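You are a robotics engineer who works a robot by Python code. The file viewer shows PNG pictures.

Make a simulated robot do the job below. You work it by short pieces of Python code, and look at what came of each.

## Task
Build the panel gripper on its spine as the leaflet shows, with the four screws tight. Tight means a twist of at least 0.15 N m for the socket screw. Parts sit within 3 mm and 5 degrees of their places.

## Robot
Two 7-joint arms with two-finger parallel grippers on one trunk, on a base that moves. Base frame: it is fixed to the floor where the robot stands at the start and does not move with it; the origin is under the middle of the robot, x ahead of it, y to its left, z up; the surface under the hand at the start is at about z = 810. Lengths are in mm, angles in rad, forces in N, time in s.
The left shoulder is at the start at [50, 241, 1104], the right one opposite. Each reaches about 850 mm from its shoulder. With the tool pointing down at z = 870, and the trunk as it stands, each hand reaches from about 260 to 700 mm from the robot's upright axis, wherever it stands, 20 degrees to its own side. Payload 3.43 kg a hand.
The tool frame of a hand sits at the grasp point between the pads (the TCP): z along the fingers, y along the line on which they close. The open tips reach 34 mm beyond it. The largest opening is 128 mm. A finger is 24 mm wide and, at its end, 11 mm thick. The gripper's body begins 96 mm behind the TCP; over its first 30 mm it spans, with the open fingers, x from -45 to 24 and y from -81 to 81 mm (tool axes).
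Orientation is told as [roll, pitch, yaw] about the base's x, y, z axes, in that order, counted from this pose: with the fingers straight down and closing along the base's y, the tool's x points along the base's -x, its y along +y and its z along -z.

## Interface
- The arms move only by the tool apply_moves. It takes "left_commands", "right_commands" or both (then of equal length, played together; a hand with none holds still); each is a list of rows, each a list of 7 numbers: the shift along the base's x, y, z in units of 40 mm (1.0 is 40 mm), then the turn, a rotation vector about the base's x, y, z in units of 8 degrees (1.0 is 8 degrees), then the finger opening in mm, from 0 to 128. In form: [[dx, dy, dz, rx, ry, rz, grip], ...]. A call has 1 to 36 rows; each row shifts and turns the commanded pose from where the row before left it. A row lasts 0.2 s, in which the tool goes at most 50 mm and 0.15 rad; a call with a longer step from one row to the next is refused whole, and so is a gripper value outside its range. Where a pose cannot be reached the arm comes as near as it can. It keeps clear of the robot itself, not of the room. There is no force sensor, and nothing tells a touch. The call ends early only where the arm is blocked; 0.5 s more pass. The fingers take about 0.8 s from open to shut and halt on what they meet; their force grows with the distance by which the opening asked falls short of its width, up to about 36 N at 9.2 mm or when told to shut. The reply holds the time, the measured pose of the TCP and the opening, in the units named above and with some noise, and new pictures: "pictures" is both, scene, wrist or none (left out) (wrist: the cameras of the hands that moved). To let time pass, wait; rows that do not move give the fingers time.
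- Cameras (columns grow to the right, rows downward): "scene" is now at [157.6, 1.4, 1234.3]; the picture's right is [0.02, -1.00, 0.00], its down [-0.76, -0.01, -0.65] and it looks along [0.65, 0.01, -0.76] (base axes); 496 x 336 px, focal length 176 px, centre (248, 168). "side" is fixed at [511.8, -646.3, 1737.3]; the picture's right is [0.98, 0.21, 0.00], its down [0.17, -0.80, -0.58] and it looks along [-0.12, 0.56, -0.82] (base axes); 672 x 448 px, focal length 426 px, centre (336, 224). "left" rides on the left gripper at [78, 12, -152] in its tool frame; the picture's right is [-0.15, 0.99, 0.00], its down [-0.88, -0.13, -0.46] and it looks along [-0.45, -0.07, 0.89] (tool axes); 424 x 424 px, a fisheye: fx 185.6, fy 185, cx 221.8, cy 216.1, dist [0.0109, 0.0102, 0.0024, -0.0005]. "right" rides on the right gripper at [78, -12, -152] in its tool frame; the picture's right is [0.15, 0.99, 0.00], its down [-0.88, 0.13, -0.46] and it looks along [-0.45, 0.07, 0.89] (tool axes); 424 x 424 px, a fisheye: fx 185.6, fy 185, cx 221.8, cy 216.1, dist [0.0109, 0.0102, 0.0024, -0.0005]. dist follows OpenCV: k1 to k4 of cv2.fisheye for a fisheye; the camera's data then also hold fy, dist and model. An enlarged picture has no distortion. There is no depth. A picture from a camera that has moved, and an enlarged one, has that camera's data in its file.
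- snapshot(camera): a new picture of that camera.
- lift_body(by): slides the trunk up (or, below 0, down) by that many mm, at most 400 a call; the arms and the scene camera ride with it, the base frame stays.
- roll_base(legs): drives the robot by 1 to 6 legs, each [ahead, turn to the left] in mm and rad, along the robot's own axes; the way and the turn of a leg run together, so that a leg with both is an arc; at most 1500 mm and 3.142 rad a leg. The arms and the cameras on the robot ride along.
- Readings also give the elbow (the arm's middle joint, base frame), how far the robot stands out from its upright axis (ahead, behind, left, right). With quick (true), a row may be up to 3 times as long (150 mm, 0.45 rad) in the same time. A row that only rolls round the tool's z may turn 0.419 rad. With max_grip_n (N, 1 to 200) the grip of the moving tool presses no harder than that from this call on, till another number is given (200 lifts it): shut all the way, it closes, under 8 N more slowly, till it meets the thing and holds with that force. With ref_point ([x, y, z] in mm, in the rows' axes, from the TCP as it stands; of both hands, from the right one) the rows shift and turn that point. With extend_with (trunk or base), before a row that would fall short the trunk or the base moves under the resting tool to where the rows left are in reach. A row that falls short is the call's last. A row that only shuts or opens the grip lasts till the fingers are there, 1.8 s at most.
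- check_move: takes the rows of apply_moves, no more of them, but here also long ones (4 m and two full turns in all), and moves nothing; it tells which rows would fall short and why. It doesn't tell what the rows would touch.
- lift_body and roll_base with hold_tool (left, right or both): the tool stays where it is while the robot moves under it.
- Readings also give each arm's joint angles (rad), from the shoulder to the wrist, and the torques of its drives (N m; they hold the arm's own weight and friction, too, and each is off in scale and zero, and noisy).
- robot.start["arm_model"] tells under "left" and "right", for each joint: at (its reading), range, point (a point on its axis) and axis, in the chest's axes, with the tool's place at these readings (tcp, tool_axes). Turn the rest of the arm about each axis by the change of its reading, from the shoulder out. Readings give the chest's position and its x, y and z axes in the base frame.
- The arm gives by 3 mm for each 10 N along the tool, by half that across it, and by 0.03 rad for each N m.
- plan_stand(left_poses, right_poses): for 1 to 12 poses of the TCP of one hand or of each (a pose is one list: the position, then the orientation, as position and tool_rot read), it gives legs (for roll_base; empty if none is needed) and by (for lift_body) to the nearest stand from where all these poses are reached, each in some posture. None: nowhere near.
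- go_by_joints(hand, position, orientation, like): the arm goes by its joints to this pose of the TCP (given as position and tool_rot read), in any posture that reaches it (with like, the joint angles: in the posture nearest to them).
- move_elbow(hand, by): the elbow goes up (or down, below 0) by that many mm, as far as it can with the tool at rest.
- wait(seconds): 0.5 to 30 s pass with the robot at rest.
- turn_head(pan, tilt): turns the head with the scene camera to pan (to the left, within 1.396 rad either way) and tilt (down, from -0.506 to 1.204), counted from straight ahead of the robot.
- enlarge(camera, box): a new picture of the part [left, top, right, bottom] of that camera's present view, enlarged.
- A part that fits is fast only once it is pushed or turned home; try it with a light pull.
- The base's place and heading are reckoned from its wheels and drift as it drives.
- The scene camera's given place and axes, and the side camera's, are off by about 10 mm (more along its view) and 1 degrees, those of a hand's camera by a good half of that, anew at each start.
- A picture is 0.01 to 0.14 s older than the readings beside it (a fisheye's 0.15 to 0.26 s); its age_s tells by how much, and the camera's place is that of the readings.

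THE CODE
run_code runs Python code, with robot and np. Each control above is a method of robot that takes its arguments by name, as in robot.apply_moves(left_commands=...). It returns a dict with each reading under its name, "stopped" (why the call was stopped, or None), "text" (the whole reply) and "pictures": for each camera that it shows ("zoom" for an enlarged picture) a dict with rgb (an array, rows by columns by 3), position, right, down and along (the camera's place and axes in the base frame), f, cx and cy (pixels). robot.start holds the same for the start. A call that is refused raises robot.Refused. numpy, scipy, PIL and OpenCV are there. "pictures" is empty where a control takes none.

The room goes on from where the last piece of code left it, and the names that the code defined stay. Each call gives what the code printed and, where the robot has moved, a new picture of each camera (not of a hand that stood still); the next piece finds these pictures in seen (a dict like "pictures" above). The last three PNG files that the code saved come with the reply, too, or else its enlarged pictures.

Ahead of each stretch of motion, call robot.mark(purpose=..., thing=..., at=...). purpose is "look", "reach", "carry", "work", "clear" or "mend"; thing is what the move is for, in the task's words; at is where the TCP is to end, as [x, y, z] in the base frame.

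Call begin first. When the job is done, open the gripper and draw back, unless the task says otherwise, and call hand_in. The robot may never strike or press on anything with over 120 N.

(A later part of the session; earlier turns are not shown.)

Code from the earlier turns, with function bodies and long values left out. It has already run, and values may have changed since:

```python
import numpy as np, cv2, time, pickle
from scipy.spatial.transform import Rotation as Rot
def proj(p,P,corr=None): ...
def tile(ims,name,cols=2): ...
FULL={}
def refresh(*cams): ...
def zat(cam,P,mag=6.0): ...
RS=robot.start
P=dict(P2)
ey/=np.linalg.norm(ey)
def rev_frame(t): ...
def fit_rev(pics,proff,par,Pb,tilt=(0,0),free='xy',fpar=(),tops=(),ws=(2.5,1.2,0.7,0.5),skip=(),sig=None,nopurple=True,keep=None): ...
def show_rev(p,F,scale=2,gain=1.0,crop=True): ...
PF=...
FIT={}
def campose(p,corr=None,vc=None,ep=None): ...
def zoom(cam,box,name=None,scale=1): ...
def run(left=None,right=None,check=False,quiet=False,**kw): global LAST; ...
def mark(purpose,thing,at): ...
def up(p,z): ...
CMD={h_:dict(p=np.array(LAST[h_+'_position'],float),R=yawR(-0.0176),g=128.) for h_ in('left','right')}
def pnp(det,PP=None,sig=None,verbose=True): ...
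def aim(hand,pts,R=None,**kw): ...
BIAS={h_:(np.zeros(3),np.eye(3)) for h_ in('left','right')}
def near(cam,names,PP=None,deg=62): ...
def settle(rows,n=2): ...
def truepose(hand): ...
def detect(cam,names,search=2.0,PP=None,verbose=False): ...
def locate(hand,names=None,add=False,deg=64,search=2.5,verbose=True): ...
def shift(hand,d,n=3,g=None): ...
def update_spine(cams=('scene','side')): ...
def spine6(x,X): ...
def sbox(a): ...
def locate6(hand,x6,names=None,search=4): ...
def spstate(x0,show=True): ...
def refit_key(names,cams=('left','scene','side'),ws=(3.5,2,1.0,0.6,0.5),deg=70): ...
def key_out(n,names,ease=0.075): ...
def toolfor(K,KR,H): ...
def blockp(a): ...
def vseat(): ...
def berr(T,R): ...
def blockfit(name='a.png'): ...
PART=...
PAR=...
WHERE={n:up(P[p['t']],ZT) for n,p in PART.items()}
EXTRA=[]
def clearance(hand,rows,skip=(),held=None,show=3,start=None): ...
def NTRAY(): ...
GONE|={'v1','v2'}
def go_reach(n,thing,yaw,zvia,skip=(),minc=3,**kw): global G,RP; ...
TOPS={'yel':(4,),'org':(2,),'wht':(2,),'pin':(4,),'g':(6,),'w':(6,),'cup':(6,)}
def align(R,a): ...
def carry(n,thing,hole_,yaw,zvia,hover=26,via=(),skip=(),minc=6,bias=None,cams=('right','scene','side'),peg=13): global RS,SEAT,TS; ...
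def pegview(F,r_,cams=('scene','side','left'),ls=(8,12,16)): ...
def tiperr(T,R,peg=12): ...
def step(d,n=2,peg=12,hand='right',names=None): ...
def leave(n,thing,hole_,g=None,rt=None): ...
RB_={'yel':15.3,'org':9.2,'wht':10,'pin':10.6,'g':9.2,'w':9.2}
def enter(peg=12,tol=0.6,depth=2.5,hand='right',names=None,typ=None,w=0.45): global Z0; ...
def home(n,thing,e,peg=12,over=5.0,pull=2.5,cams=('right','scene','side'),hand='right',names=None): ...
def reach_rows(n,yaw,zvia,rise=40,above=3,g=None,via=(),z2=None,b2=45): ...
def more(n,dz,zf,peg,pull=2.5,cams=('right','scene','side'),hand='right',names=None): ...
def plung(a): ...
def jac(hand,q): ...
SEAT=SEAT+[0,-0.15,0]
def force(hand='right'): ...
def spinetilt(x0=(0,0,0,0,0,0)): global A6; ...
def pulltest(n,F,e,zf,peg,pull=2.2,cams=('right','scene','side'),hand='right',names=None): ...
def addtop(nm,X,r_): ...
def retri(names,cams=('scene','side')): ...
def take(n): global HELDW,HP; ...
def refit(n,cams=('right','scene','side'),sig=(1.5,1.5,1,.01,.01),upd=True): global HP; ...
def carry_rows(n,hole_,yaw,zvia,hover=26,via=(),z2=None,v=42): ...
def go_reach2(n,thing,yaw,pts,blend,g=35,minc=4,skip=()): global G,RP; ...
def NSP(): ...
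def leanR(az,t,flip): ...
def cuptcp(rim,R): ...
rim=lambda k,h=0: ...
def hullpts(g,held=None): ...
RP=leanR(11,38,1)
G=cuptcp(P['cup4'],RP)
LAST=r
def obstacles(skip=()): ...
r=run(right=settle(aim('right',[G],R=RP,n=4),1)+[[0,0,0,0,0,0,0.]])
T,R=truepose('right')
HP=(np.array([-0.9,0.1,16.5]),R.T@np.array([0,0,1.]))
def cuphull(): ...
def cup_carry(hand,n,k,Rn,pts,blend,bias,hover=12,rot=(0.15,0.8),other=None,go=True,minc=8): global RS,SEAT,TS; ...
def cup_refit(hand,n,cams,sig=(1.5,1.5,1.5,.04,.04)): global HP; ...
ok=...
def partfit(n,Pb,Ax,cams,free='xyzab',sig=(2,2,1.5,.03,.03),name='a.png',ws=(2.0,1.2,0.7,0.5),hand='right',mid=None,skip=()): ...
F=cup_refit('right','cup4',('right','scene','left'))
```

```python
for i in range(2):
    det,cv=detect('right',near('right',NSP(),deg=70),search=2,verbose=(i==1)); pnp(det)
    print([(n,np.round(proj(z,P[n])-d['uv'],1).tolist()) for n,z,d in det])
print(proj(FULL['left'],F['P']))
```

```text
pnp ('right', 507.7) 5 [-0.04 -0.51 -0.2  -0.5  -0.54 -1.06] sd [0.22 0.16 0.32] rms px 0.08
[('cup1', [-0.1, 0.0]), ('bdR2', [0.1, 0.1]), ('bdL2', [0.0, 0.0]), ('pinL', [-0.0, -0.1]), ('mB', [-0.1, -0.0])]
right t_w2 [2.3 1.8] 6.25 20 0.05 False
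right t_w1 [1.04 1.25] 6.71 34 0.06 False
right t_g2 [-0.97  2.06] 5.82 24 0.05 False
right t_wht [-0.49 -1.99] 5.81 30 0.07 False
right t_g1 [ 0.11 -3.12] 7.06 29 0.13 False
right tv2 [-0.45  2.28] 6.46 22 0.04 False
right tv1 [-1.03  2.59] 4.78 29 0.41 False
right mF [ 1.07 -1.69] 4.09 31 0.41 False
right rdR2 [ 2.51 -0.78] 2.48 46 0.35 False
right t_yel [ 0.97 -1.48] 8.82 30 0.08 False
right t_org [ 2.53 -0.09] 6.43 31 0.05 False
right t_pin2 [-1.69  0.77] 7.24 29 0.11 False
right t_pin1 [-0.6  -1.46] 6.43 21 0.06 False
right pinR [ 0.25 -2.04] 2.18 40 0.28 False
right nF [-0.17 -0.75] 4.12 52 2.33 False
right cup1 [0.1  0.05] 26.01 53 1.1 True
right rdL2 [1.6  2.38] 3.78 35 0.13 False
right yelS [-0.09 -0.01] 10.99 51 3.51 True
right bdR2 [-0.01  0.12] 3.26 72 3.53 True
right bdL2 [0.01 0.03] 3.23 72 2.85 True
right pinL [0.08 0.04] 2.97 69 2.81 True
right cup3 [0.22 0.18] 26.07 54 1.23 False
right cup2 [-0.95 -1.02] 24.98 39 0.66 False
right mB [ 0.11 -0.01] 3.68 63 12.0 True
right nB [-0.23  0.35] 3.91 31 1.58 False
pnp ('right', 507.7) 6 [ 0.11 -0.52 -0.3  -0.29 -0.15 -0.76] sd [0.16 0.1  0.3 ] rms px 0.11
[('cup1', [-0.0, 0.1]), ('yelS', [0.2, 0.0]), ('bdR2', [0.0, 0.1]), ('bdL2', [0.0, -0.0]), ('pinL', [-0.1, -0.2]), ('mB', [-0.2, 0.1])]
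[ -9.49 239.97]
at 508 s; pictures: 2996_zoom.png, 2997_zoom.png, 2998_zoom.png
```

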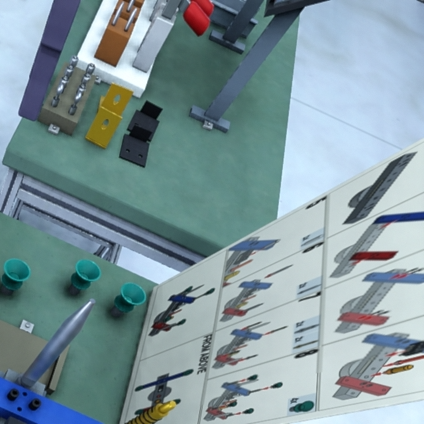

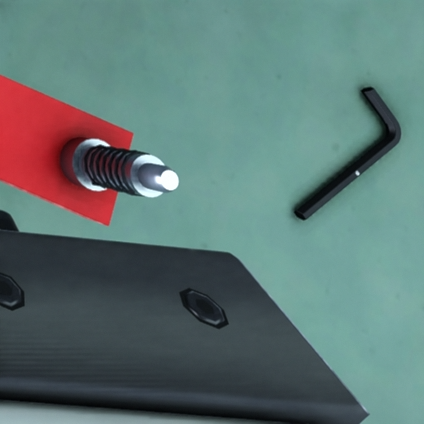

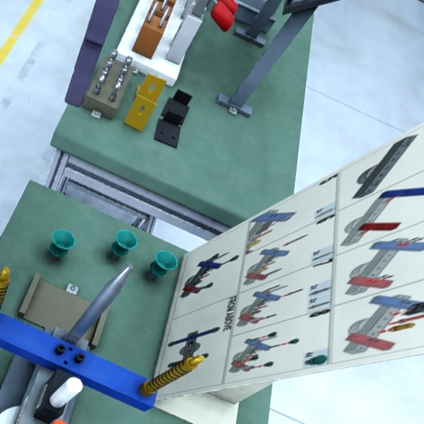

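```python
def locate2(hand,names=None,deg=70):
    refresh(hand); names=near(hand,NSP() if names is None else names,deg=deg)
    for s_ in(3.5,1.5):
        det,cv=detect(hand,names,search=s_); pnp(det,verbose=False)
    res=[np.linalg.norm(proj(z,P[n])-d['uv']) for n,z,d in det]
    while len(det)>4 and max(res)>0.6:
        det.pop(int(np.argmax(res))); pnp(det,verbose=False); res=[np.linalg.norm(proj(z,P[n])-d['uv']) for n,z,d in det]
    T,R=truepose(hand); c=CMD[hand]; BIAS[hand]=(T-c['p'],R@c['R'].T)
    print('  located by',[n for n,_,_ in det],'max res',round(max(res),2),'bias',BIAS[hand][0]); return T,R
def cupstate(hand,n,cams,upd=True,sig=(1.0,1.0,1.5,.02,.02),skip=()):
    global HP
    T,R=locate2(hand); F=partfit(n,T+R@HP[0],R@HP[1],cams,sig=sig,hand=hand,skip=skip)
    Hn=(R.T@(F['P']-T),R.T@F['Ax']); e=F['P']-F['Ax']*34-SEAT
    print('  tip',e,'tilt',F['Ax'][:2]*1000,'in hand',Hn[0],F['n'],F['N'],F['rms'],'tq',LAST[hand+'_joint torques'][:4])
    if upd: HP=Hn
    return e,F
def cup_down(hand,h_,typ,w=0.4,n=3):
    T,R=truepose(hand); Rn=align(R,HP[1]); Tn=SEAT+[0,0,34+h_]-Rn@HP[0]+w*(BIAS[hand][0]-typ)
    run(**{hand:settle(aim(hand,[Tn],R=Rn,n=n),2)},quiet=True)
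CR=('right','scene')
e,F=cupstate('right','cup4',CR)
cup_down('right',2.5,np.array([0.8,-3.8,1.4]))
e,F=cupstate('right','cup4',CR)
```

```text
located by ['nF', 'cup1', 'bdR2', 'bdL2', 'pinL', 'mB'] max res 0.19 bias [ 0.45 -4.22  2.09]
  tip [ 0.24 -0.7  13.08] tilt [-17.    0.5] in hand [-0.68  0.   16.38] [113, 98] [122, 119] [0.45, 0.46] tq [5.42, -3.39, 4.43, -0.93]
  located by ['nF', 'cup1', 'bdR2', 'bdL2', 'pinL', 'cup3', 'mB'] max res 0.18 bias [ 0.61 -3.43  2.39]
  tip [0.17 0.53 3.1 ] tilt [-2.23  1.47] in hand [-0.69  0.04 16.33] [111, 96] [123, 117] [0.49, 0.49] tq [6.57, -3.09, 4.34, -0.94]
at 509 s; pictures: scene, right, side, a.png
```

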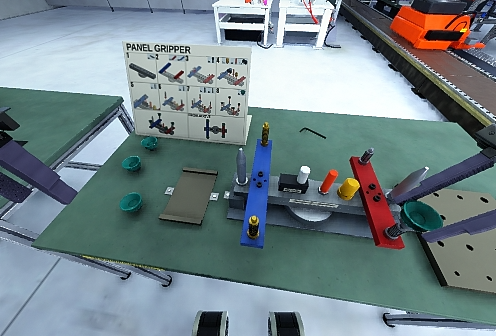

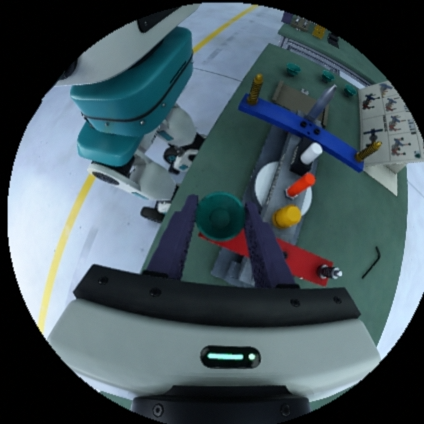

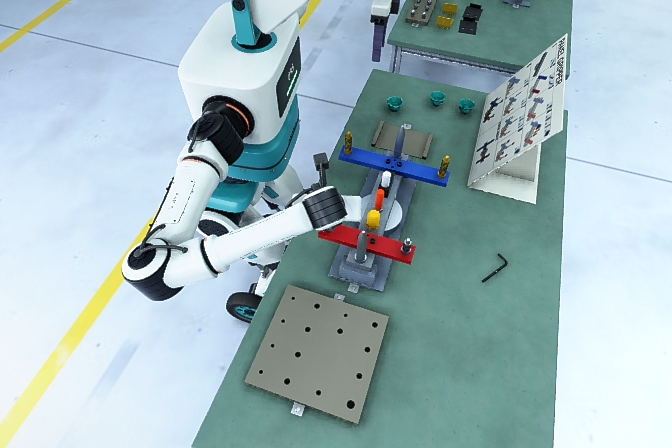

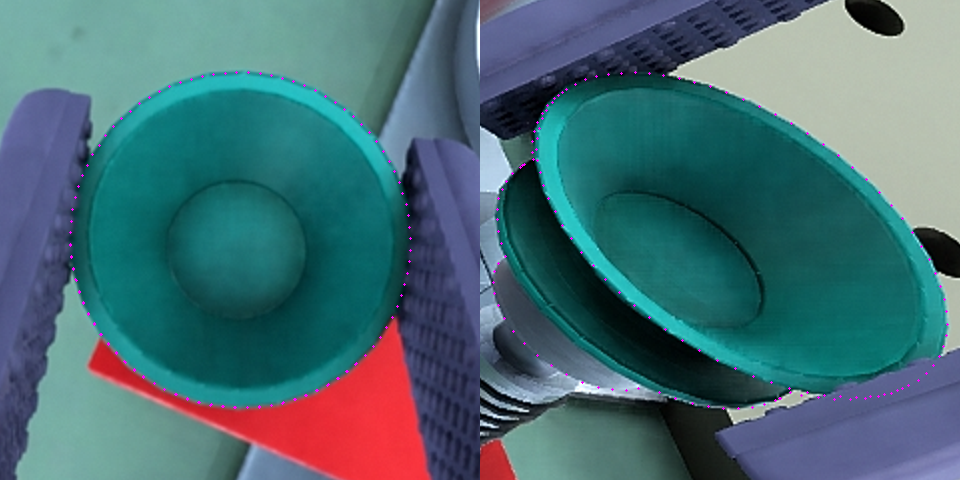

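```python
def cupmove(hand,d,n=2): run(**{hand:settle(shift(hand,d,n=n),2)},quiet=True)
Z0=BIAS['right'][0][2]; tq0=np.array(LAST['right_joint torques'])
cupmove('right',np.r_[-0.7*e[:2],-4-e[2]],3)
e,F=cupstate('right','cup4',CR); print('press',BIAS['right'][0][2]-Z0,force())
```

```text
located by ['cup1', 'bdR2', 'bdL2', 'pinL', 'cup3', 'mB'] max res 0.18 bias [ 0.71 -4.14  1.68]
  tip [ 0.03 -0.23 -4.84] tilt [-0.07 -6.48] in hand [-0.77 -0.   16.46] [113, 102] [123, 118] [0.54, 0.36] tq [5.51, -2.83, 4.3, -1.03]
press -0.7043291572909993 [ 0.14 -1.56 -2.56]
at 510 s; pictures: scene, right, side, a.png
```

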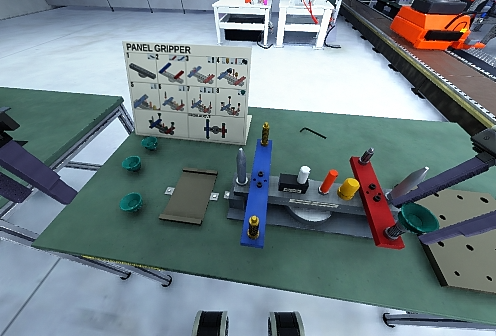

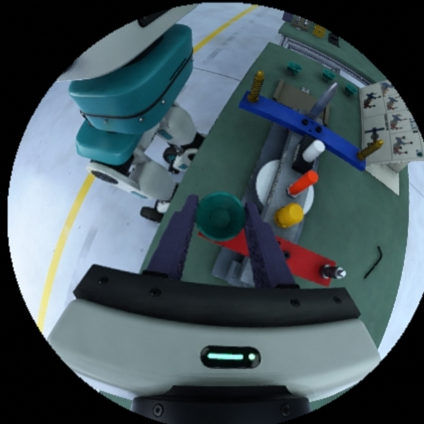

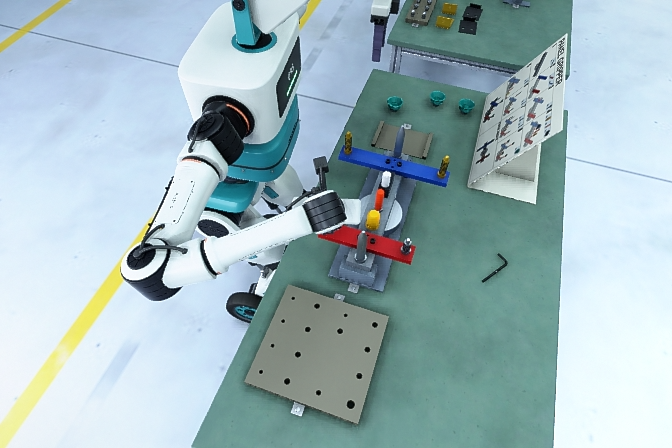

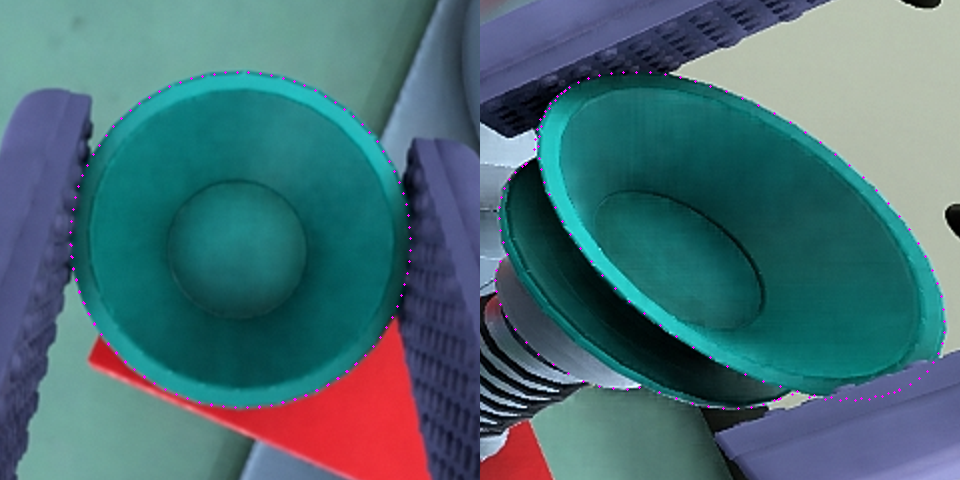

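```python
mark('work','suction cup',TS); zf=BIAS['right'][0][2]; tq0=np.array(LAST['right_joint torques'])
cupmove('right',[0,0,-(12.3+e[2])-4.2],4)
e,F=cupstate('right','cup4',CR); pr=BIAS['right'][0][2]-zf; print('press',pr,force())
```

```text
located by ['nF', 'cup1', 'yelS', 'bdR2', 'bdL2', 'pinL', 'cup3', 'mB'] max res 0.38 bias [ 0.57 -3.75  8.09]
  tip [ 0.09  0.1  -9.95] tilt [-3.44 -2.83] in hand [-0.72  0.1  16.38] [106, 94] [123, 118] [0.54, 0.57] tq [1.46, -3.11, 1.3, -0.73]
press 6.403816205110047 [  5.32   1.44 -17.71]
at 511 s; pictures: scene, right, side, a.png
```

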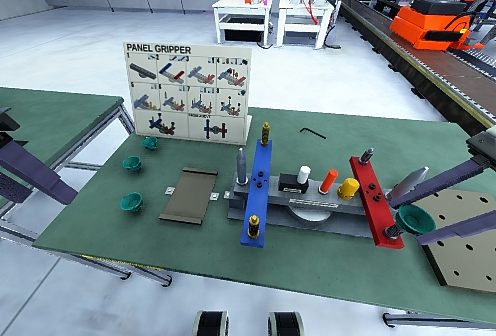

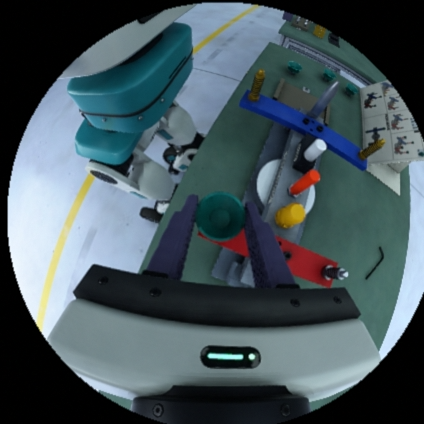

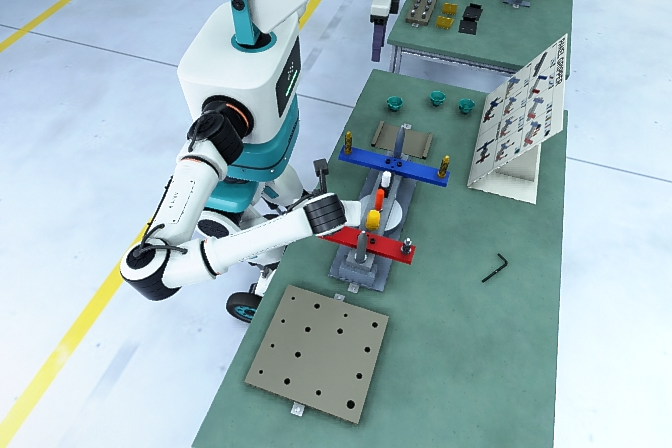

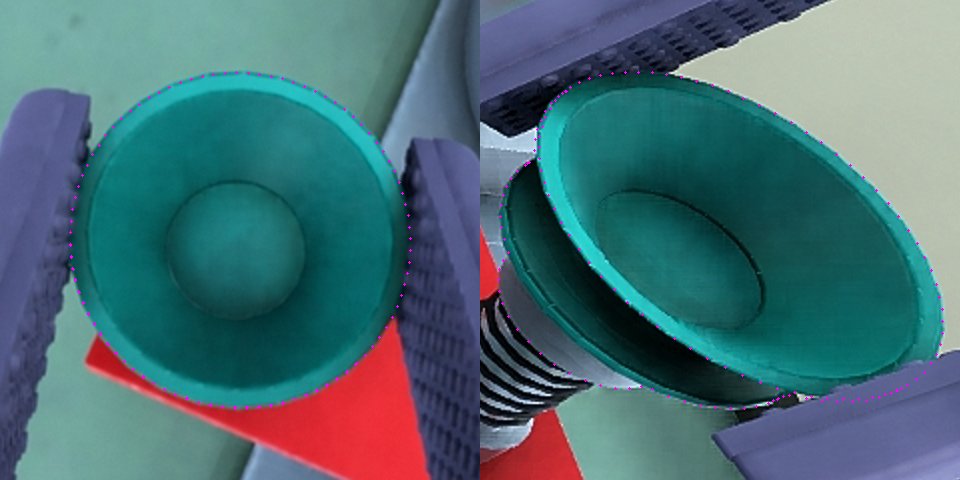

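```python
import inspect
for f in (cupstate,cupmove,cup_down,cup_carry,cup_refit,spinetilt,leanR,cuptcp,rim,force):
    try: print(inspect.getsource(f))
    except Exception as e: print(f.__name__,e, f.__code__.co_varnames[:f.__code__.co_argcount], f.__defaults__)
print(CMD, BIAS, pr, zf)
print(cupstate('right','cup4',CR))
```

```text
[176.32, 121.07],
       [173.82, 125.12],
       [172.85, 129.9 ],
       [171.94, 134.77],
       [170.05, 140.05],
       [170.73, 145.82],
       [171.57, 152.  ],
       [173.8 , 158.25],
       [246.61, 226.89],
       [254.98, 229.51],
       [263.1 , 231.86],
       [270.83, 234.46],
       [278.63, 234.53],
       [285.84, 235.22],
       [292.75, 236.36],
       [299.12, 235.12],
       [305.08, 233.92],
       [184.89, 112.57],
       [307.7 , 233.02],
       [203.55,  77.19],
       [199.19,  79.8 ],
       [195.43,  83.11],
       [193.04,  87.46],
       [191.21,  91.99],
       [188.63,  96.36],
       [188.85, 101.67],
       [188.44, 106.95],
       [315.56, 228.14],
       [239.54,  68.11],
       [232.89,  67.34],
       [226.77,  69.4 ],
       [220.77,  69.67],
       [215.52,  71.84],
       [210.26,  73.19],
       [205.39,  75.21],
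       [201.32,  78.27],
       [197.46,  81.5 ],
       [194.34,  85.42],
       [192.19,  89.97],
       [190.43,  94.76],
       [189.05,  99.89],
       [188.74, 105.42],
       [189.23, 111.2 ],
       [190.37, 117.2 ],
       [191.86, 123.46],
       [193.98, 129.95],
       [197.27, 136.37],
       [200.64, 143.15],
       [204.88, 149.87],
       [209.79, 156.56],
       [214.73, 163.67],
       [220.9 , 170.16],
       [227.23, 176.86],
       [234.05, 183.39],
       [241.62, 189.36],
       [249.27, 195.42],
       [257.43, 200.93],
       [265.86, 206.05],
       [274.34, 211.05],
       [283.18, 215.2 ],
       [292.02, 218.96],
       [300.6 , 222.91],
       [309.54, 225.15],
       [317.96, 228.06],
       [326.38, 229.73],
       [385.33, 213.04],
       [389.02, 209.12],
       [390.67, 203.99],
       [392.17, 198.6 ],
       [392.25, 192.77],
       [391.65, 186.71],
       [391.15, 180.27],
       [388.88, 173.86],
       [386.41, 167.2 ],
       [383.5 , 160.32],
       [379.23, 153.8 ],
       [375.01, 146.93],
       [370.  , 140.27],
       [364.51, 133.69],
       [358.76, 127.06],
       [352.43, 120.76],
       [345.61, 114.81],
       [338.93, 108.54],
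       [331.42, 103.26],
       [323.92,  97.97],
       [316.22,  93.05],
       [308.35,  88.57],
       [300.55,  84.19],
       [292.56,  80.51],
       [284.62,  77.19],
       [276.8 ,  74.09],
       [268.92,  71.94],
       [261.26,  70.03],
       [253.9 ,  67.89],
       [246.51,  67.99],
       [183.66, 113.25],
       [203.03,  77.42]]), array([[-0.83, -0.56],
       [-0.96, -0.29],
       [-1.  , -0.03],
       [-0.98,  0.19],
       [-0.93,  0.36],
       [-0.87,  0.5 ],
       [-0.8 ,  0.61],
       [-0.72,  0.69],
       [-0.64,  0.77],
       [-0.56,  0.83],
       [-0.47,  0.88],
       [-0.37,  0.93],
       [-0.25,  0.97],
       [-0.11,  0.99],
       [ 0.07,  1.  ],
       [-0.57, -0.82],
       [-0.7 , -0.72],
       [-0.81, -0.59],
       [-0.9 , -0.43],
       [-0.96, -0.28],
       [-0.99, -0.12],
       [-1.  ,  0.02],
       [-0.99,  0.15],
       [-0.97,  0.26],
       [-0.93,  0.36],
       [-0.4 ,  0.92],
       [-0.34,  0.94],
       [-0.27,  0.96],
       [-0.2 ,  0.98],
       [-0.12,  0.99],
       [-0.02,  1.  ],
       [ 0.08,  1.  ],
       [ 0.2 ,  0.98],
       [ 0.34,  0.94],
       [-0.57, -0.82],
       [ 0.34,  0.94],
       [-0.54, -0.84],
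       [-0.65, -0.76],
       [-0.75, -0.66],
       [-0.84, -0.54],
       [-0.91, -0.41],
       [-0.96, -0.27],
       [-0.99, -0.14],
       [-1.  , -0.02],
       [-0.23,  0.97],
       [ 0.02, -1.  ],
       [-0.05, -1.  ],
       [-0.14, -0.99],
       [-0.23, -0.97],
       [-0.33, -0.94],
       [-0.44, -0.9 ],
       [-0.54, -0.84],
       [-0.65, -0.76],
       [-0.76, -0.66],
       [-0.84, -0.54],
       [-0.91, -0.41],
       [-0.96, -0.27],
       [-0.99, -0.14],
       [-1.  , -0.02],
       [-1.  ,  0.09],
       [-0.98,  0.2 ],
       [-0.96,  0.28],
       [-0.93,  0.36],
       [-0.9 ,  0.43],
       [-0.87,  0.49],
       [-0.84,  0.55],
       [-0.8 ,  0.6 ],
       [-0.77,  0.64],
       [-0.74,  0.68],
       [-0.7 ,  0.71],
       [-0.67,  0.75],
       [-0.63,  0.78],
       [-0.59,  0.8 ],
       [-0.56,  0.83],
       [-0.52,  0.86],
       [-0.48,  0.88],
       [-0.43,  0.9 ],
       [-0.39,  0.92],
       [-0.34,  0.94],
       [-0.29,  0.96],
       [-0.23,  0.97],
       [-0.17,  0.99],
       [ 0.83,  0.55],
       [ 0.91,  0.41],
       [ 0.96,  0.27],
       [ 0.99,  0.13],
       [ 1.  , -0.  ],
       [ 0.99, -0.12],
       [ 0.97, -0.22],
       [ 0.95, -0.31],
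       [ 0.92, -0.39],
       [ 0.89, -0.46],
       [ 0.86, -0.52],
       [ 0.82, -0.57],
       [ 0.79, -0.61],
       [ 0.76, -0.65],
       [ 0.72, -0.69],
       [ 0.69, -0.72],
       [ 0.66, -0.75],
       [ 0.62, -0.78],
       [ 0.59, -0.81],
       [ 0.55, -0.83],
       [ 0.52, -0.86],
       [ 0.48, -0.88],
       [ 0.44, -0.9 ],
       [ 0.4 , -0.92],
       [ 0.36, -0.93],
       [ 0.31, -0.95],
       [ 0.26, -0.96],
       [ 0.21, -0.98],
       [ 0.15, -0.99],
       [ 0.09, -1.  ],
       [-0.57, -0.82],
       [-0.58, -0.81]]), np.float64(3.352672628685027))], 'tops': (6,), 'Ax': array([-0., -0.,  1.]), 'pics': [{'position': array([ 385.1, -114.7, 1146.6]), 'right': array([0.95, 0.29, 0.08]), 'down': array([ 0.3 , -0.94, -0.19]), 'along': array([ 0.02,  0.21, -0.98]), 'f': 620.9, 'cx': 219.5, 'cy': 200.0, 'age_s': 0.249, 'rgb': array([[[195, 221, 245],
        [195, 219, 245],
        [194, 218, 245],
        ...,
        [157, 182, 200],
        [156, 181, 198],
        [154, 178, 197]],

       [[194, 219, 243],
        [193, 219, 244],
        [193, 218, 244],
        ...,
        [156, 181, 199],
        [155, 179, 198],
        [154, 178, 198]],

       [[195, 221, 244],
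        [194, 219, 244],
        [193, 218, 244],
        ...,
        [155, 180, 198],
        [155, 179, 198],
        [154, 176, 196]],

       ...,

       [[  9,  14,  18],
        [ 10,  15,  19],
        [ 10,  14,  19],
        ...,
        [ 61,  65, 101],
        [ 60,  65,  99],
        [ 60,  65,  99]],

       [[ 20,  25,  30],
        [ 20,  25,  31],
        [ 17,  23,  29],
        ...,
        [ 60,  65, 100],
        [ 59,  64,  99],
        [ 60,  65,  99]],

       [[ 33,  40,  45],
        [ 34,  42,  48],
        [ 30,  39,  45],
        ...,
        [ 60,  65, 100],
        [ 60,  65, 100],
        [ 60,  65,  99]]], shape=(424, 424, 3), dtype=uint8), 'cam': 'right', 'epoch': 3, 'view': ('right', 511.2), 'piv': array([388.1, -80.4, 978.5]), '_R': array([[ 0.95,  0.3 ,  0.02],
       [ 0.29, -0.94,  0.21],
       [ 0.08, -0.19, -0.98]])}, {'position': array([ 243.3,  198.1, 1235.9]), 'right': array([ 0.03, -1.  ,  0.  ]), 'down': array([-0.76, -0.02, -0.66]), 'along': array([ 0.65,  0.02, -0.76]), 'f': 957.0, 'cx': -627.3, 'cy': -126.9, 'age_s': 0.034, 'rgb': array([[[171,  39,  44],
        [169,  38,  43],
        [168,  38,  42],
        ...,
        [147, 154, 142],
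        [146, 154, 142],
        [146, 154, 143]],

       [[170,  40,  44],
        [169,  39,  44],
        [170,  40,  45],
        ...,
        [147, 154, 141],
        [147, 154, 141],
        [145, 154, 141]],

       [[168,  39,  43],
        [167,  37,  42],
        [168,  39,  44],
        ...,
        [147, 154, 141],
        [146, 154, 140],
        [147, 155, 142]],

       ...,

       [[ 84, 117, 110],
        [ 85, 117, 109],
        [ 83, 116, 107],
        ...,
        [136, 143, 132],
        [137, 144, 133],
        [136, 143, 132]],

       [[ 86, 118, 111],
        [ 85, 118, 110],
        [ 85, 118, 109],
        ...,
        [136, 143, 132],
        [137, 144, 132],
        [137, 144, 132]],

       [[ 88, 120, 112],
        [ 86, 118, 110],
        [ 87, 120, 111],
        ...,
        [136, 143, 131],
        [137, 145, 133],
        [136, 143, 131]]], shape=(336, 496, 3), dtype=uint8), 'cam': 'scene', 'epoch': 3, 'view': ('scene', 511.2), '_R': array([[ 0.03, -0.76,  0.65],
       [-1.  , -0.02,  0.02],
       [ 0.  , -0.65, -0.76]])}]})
at 511 s; pictures: a.png
```

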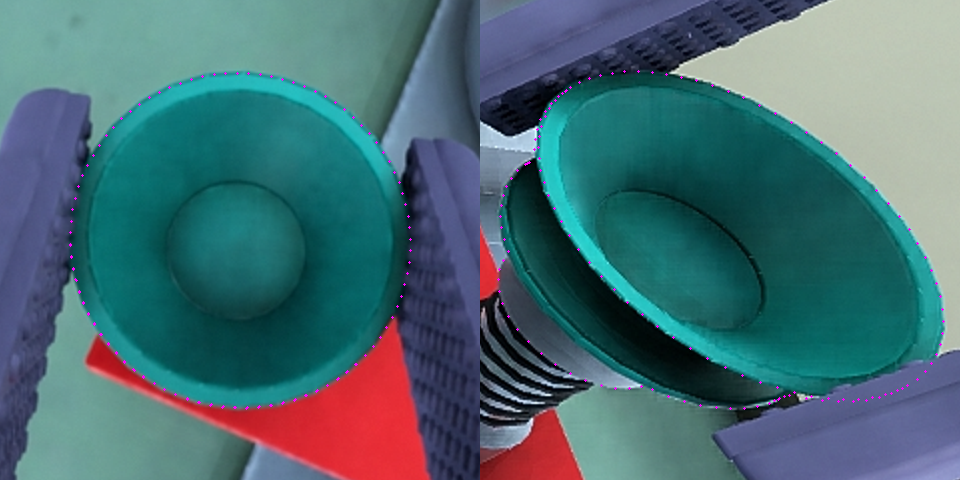

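```python
mark('work','suction cup',TS)
cupmove('right',[0,0,-3.0],2)
e,F=cupstate('right','cup4',CR); print('force',force('right')[:3])
print(spinetilt())
```

```text
located by ['nF', 'bdR2', 'bdL2', 'pinL', 'mB'] max res 0.3 bias [ 0.96 -3.89 10.66]
  tip [  0.24  -0.14 -10.14] tilt [1.15 1.19] in hand [-0.6   0.   16.23] [111, 103] [122, 121] [0.49, 0.48] tq [0.2, -3.15, 0.38, -0.38]
force [  5.91   2.05 -22.54]
spine6 [ 0.01 -0.05 -0.03  0.02 -0.22  0.24] 18 rms 0.27 sd [0.05 0.03 0.05 0.3  0.53 0.23]
spine6 [-0.03 -0.04  0.01  0.03  0.21  0.18] 18 rms 0.17 sd [0.05 0.03 0.04 0.29 0.49 0.22]
[-0.03 -0.04  0.01  0.03  0.21  0.18]
at 512 s; pictures: scene, side, a.png
```

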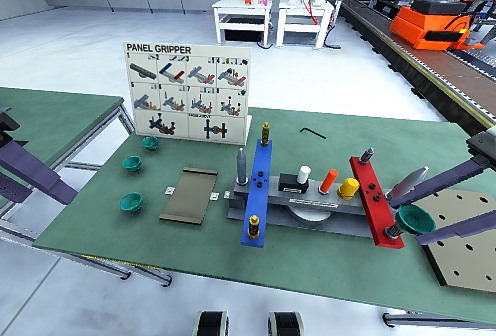

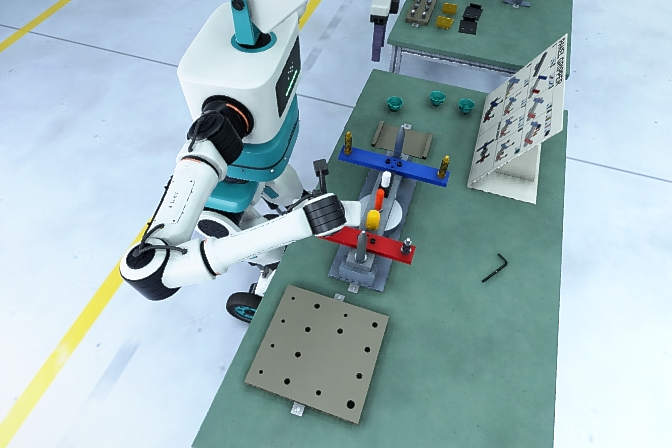

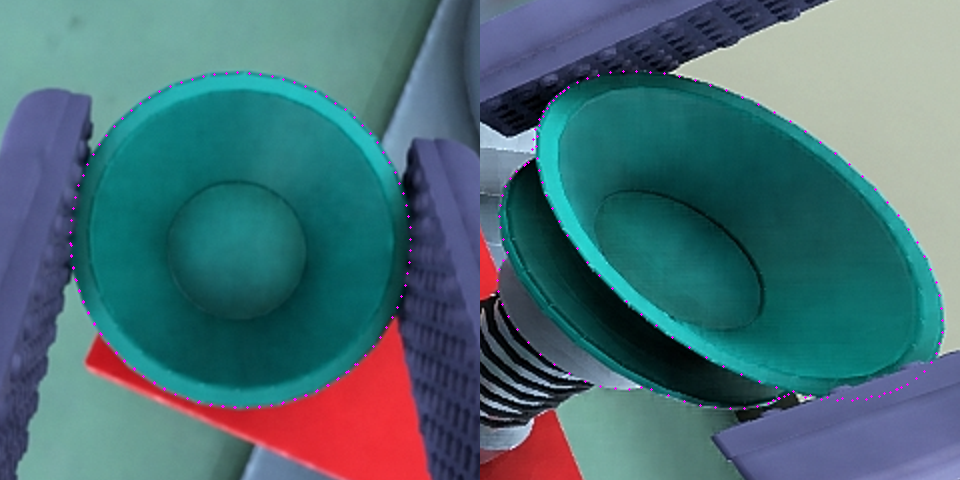

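```python
print(PART['cup4']); print(list(PAR.keys()))
for k in PAR:
    print(k, np.round(PAR[k],2), np.round(np.array(PF[k][0](PAR[k])),1).tolist())
import os
print([f for f in os.listdir('.') if f.endswith('.png')])
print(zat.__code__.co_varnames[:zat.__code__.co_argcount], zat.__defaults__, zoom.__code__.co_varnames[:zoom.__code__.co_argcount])
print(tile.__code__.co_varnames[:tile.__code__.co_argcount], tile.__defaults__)
z1=robot.enlarge(camera='scene',box=[135,108,195,148])['pictures']['zoom']
z2=robot.enlarge(camera='scene',box=[190,108,250,148])['pictures']['zoom']
z3=robot.enlarge(camera='scene',box=[195,80,255,120])['pictures']['zoom']
z4=robot.enlarge(camera='scene',box=[375,205,435,245])['pictures']['zoom']
from PIL import Image
ims=[np.array(Image.fromarray(z['rgb']).resize((900,600),Image.LANCZOS)) for z in (z1,z2,z3,z4)]
Image.fromarray(np.vstack([np.hstack(ims[:2]),np.hstack(ims[2:])])).save('a.png')
```

```text
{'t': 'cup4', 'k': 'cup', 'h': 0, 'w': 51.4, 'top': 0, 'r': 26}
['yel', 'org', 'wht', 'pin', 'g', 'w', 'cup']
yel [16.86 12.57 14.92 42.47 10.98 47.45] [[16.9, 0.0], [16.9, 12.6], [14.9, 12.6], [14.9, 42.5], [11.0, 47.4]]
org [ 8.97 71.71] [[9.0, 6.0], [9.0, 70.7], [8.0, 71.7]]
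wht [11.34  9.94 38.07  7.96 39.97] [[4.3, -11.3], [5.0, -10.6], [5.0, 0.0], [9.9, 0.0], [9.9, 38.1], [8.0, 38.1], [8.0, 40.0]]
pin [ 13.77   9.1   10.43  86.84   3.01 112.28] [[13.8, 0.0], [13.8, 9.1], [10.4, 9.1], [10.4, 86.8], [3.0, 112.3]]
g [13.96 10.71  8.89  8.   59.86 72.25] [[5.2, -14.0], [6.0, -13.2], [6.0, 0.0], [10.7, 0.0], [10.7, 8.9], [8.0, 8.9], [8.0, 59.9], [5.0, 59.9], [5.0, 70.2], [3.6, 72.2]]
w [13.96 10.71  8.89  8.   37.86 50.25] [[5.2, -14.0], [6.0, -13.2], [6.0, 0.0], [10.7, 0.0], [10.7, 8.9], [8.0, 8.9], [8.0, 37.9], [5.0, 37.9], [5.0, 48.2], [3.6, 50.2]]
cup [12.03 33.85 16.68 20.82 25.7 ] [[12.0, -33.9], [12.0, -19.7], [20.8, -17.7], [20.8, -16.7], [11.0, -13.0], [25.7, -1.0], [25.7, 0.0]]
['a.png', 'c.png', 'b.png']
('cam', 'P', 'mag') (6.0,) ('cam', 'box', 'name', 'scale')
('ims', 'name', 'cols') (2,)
at 512 s; pictures: a.png
```

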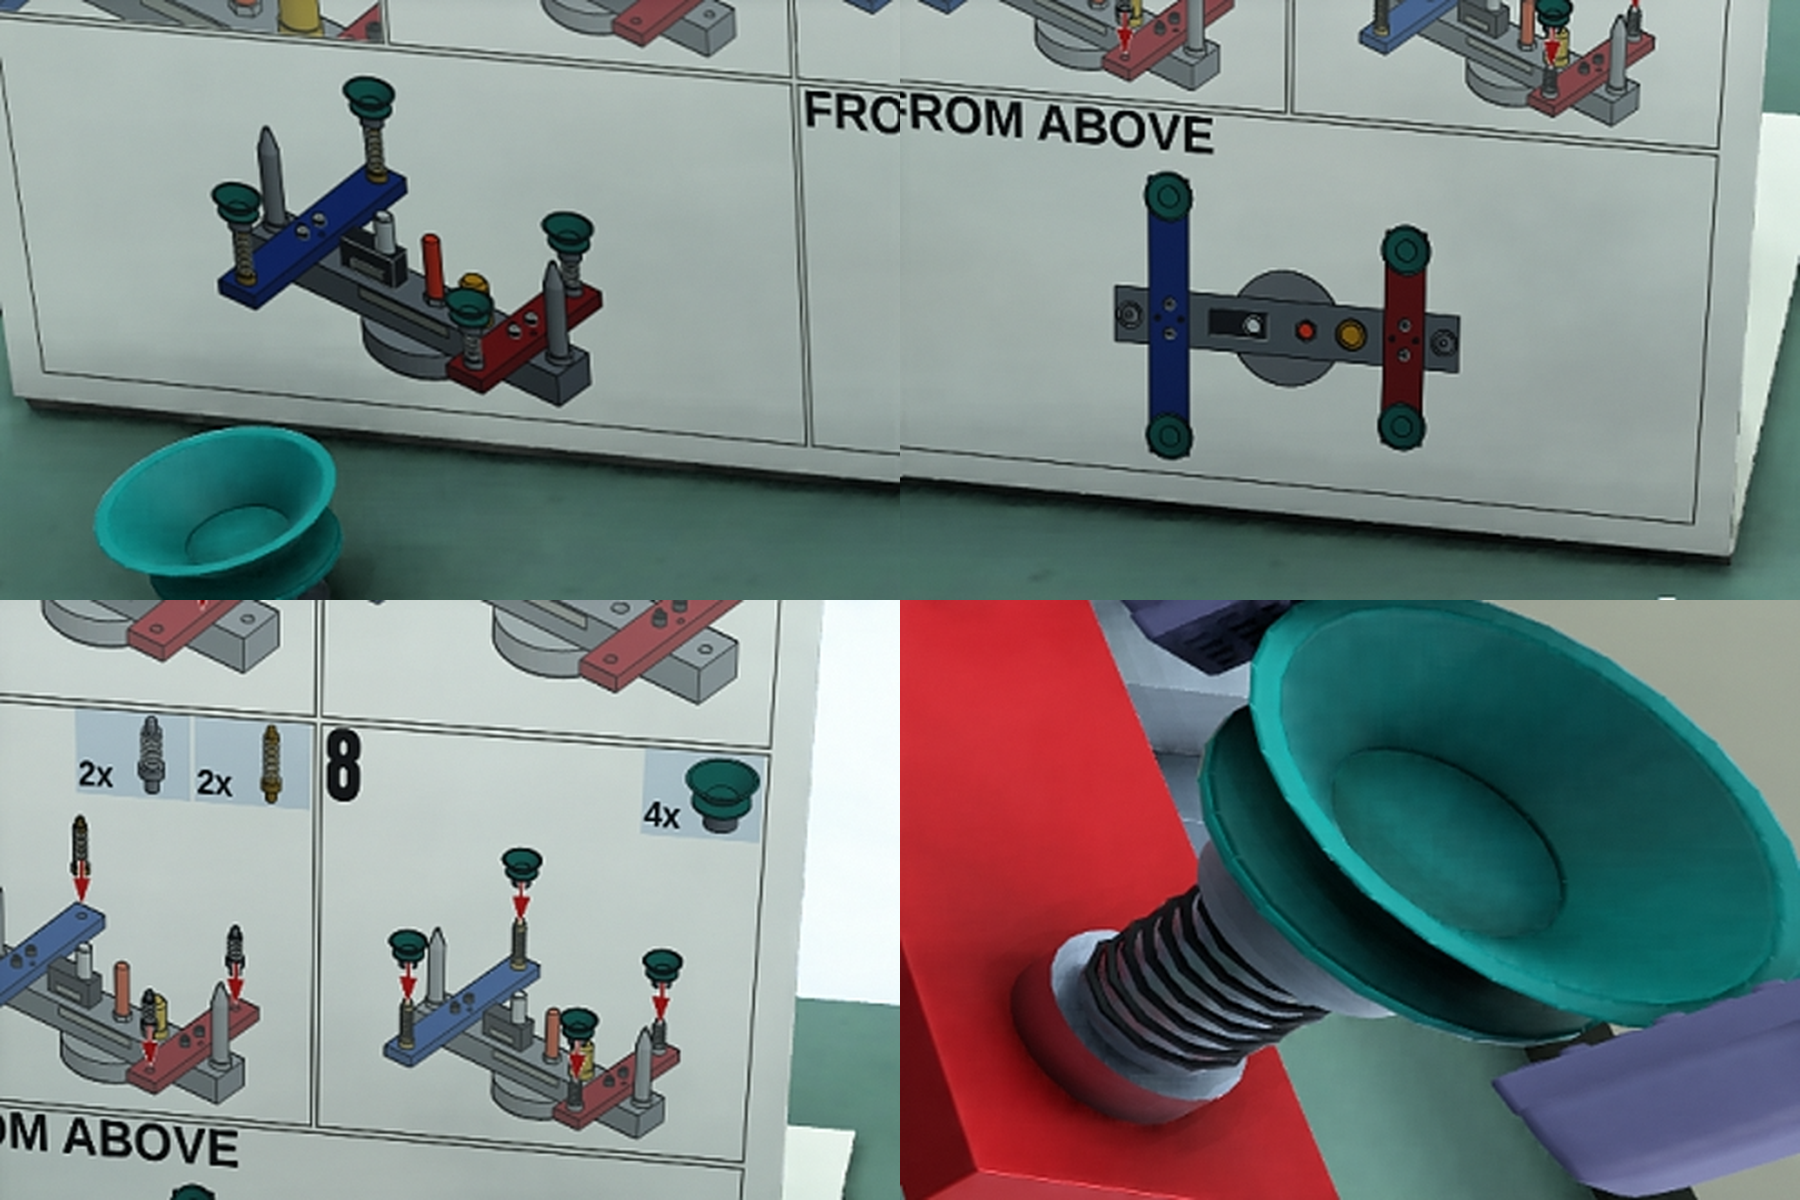

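```python
refresh('scene','side')
ims=[]
for c,k in (('scene','mB'),('scene','nF'),('scene','nB'),('side','mB'),('side','nF'),('side','nB')):
    X=P[k]+[0,0,-14]; z=zat(c,X,6)
    u=proj(z,X); s=8 if c=='side' else 5
    w=60*5//s if c=='scene' else 40
    w=60 if c=='scene' else 60
    im=Image.fromarray(z['rgb']).crop((int(u[0])-w,int(u[1])-w,int(u[0])+w,int(u[1])+w)).resize((600,600),Image.LANCZOS)
    from PIL import ImageDraw
    d=ImageDraw.Draw(im); sc=300/w
    for h_,col in ((0,'magenta'),(-10,'yellow'),(-12.3,'cyan')):
        for a in np.linspace(0,2*np.pi,16,endpoint=False):
            r_=3.6 if h_==0 else 8
            v=(proj(z,P[k]+[r_*np.cos(a),r_*np.sin(a),h_])-np.array([int(u[0])-w,int(u[1])-w])+0.5)*sc
            d.ellipse([v[0]-1.5,v[1]-1.5,v[0]+1.5,v[1]+1.5],fill=col)
    ims.append(np.array(im))
Image.fromarray(np.vstack([np.hstack(ims[:3]),np.hstack(ims[3:])])).save('a.png')
```

```text
at 512 s; pictures: a.png
```

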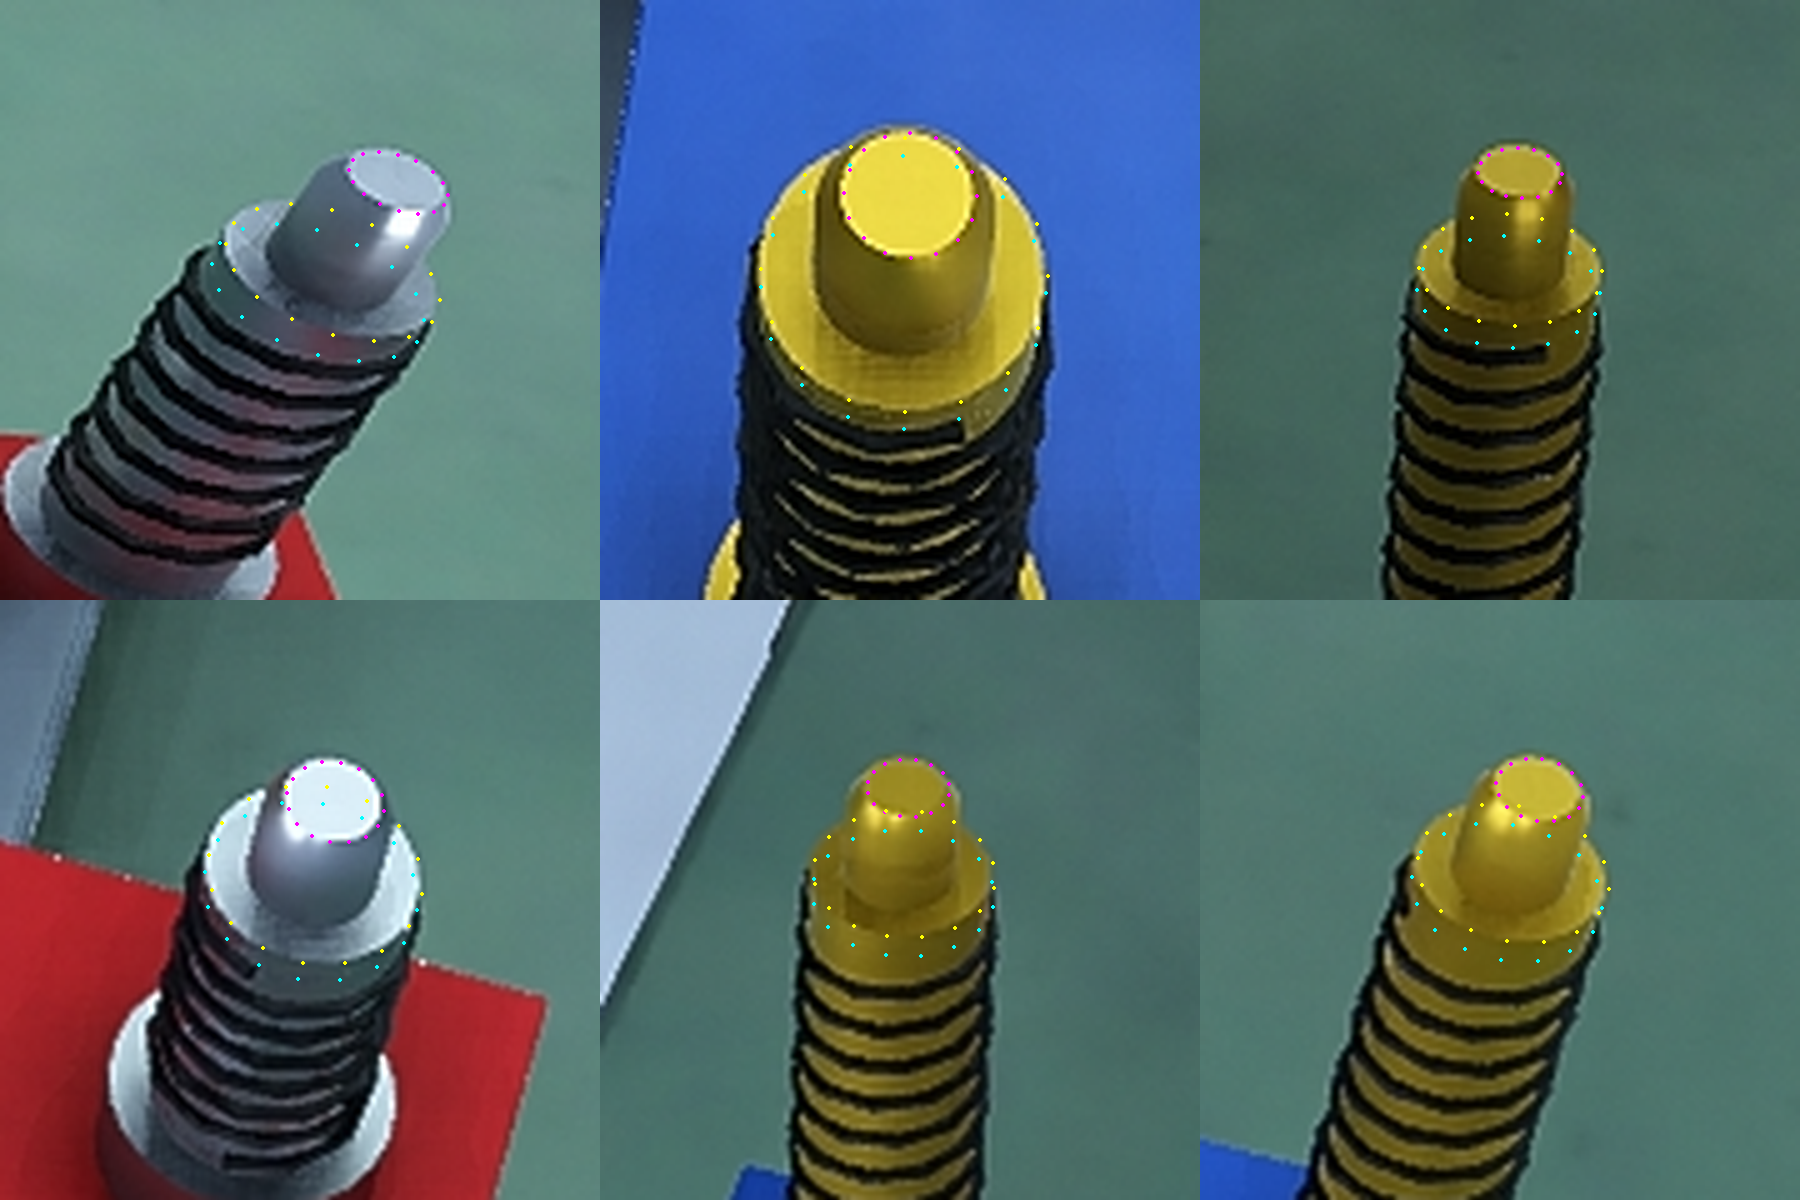

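```python
cupmove('right',[0,0,11.2],3)
e,F=cupstate('right','cup4',CR); print('force',force('right')[:3], BIAS['right'][0])
```

```text
located by ['nF', 'bdR2', 'bdL2', 'pinL', 'cup3', 'mB'] max res 0.18 bias [ 0.78 -3.68 -0.17]
  tip [ 0.1  -0.01 -9.98] tilt [0.42 0.24] in hand [-0.64  0.01 16.32] [108, 96] [123, 115] [0.51, 0.56] tq [6.76, -3.47, 5.05, -0.88]
force [0.03 3.08 4.47] [ 0.78 -3.68 -0.17]
at 513 s; pictures: scene, side, a.png
```

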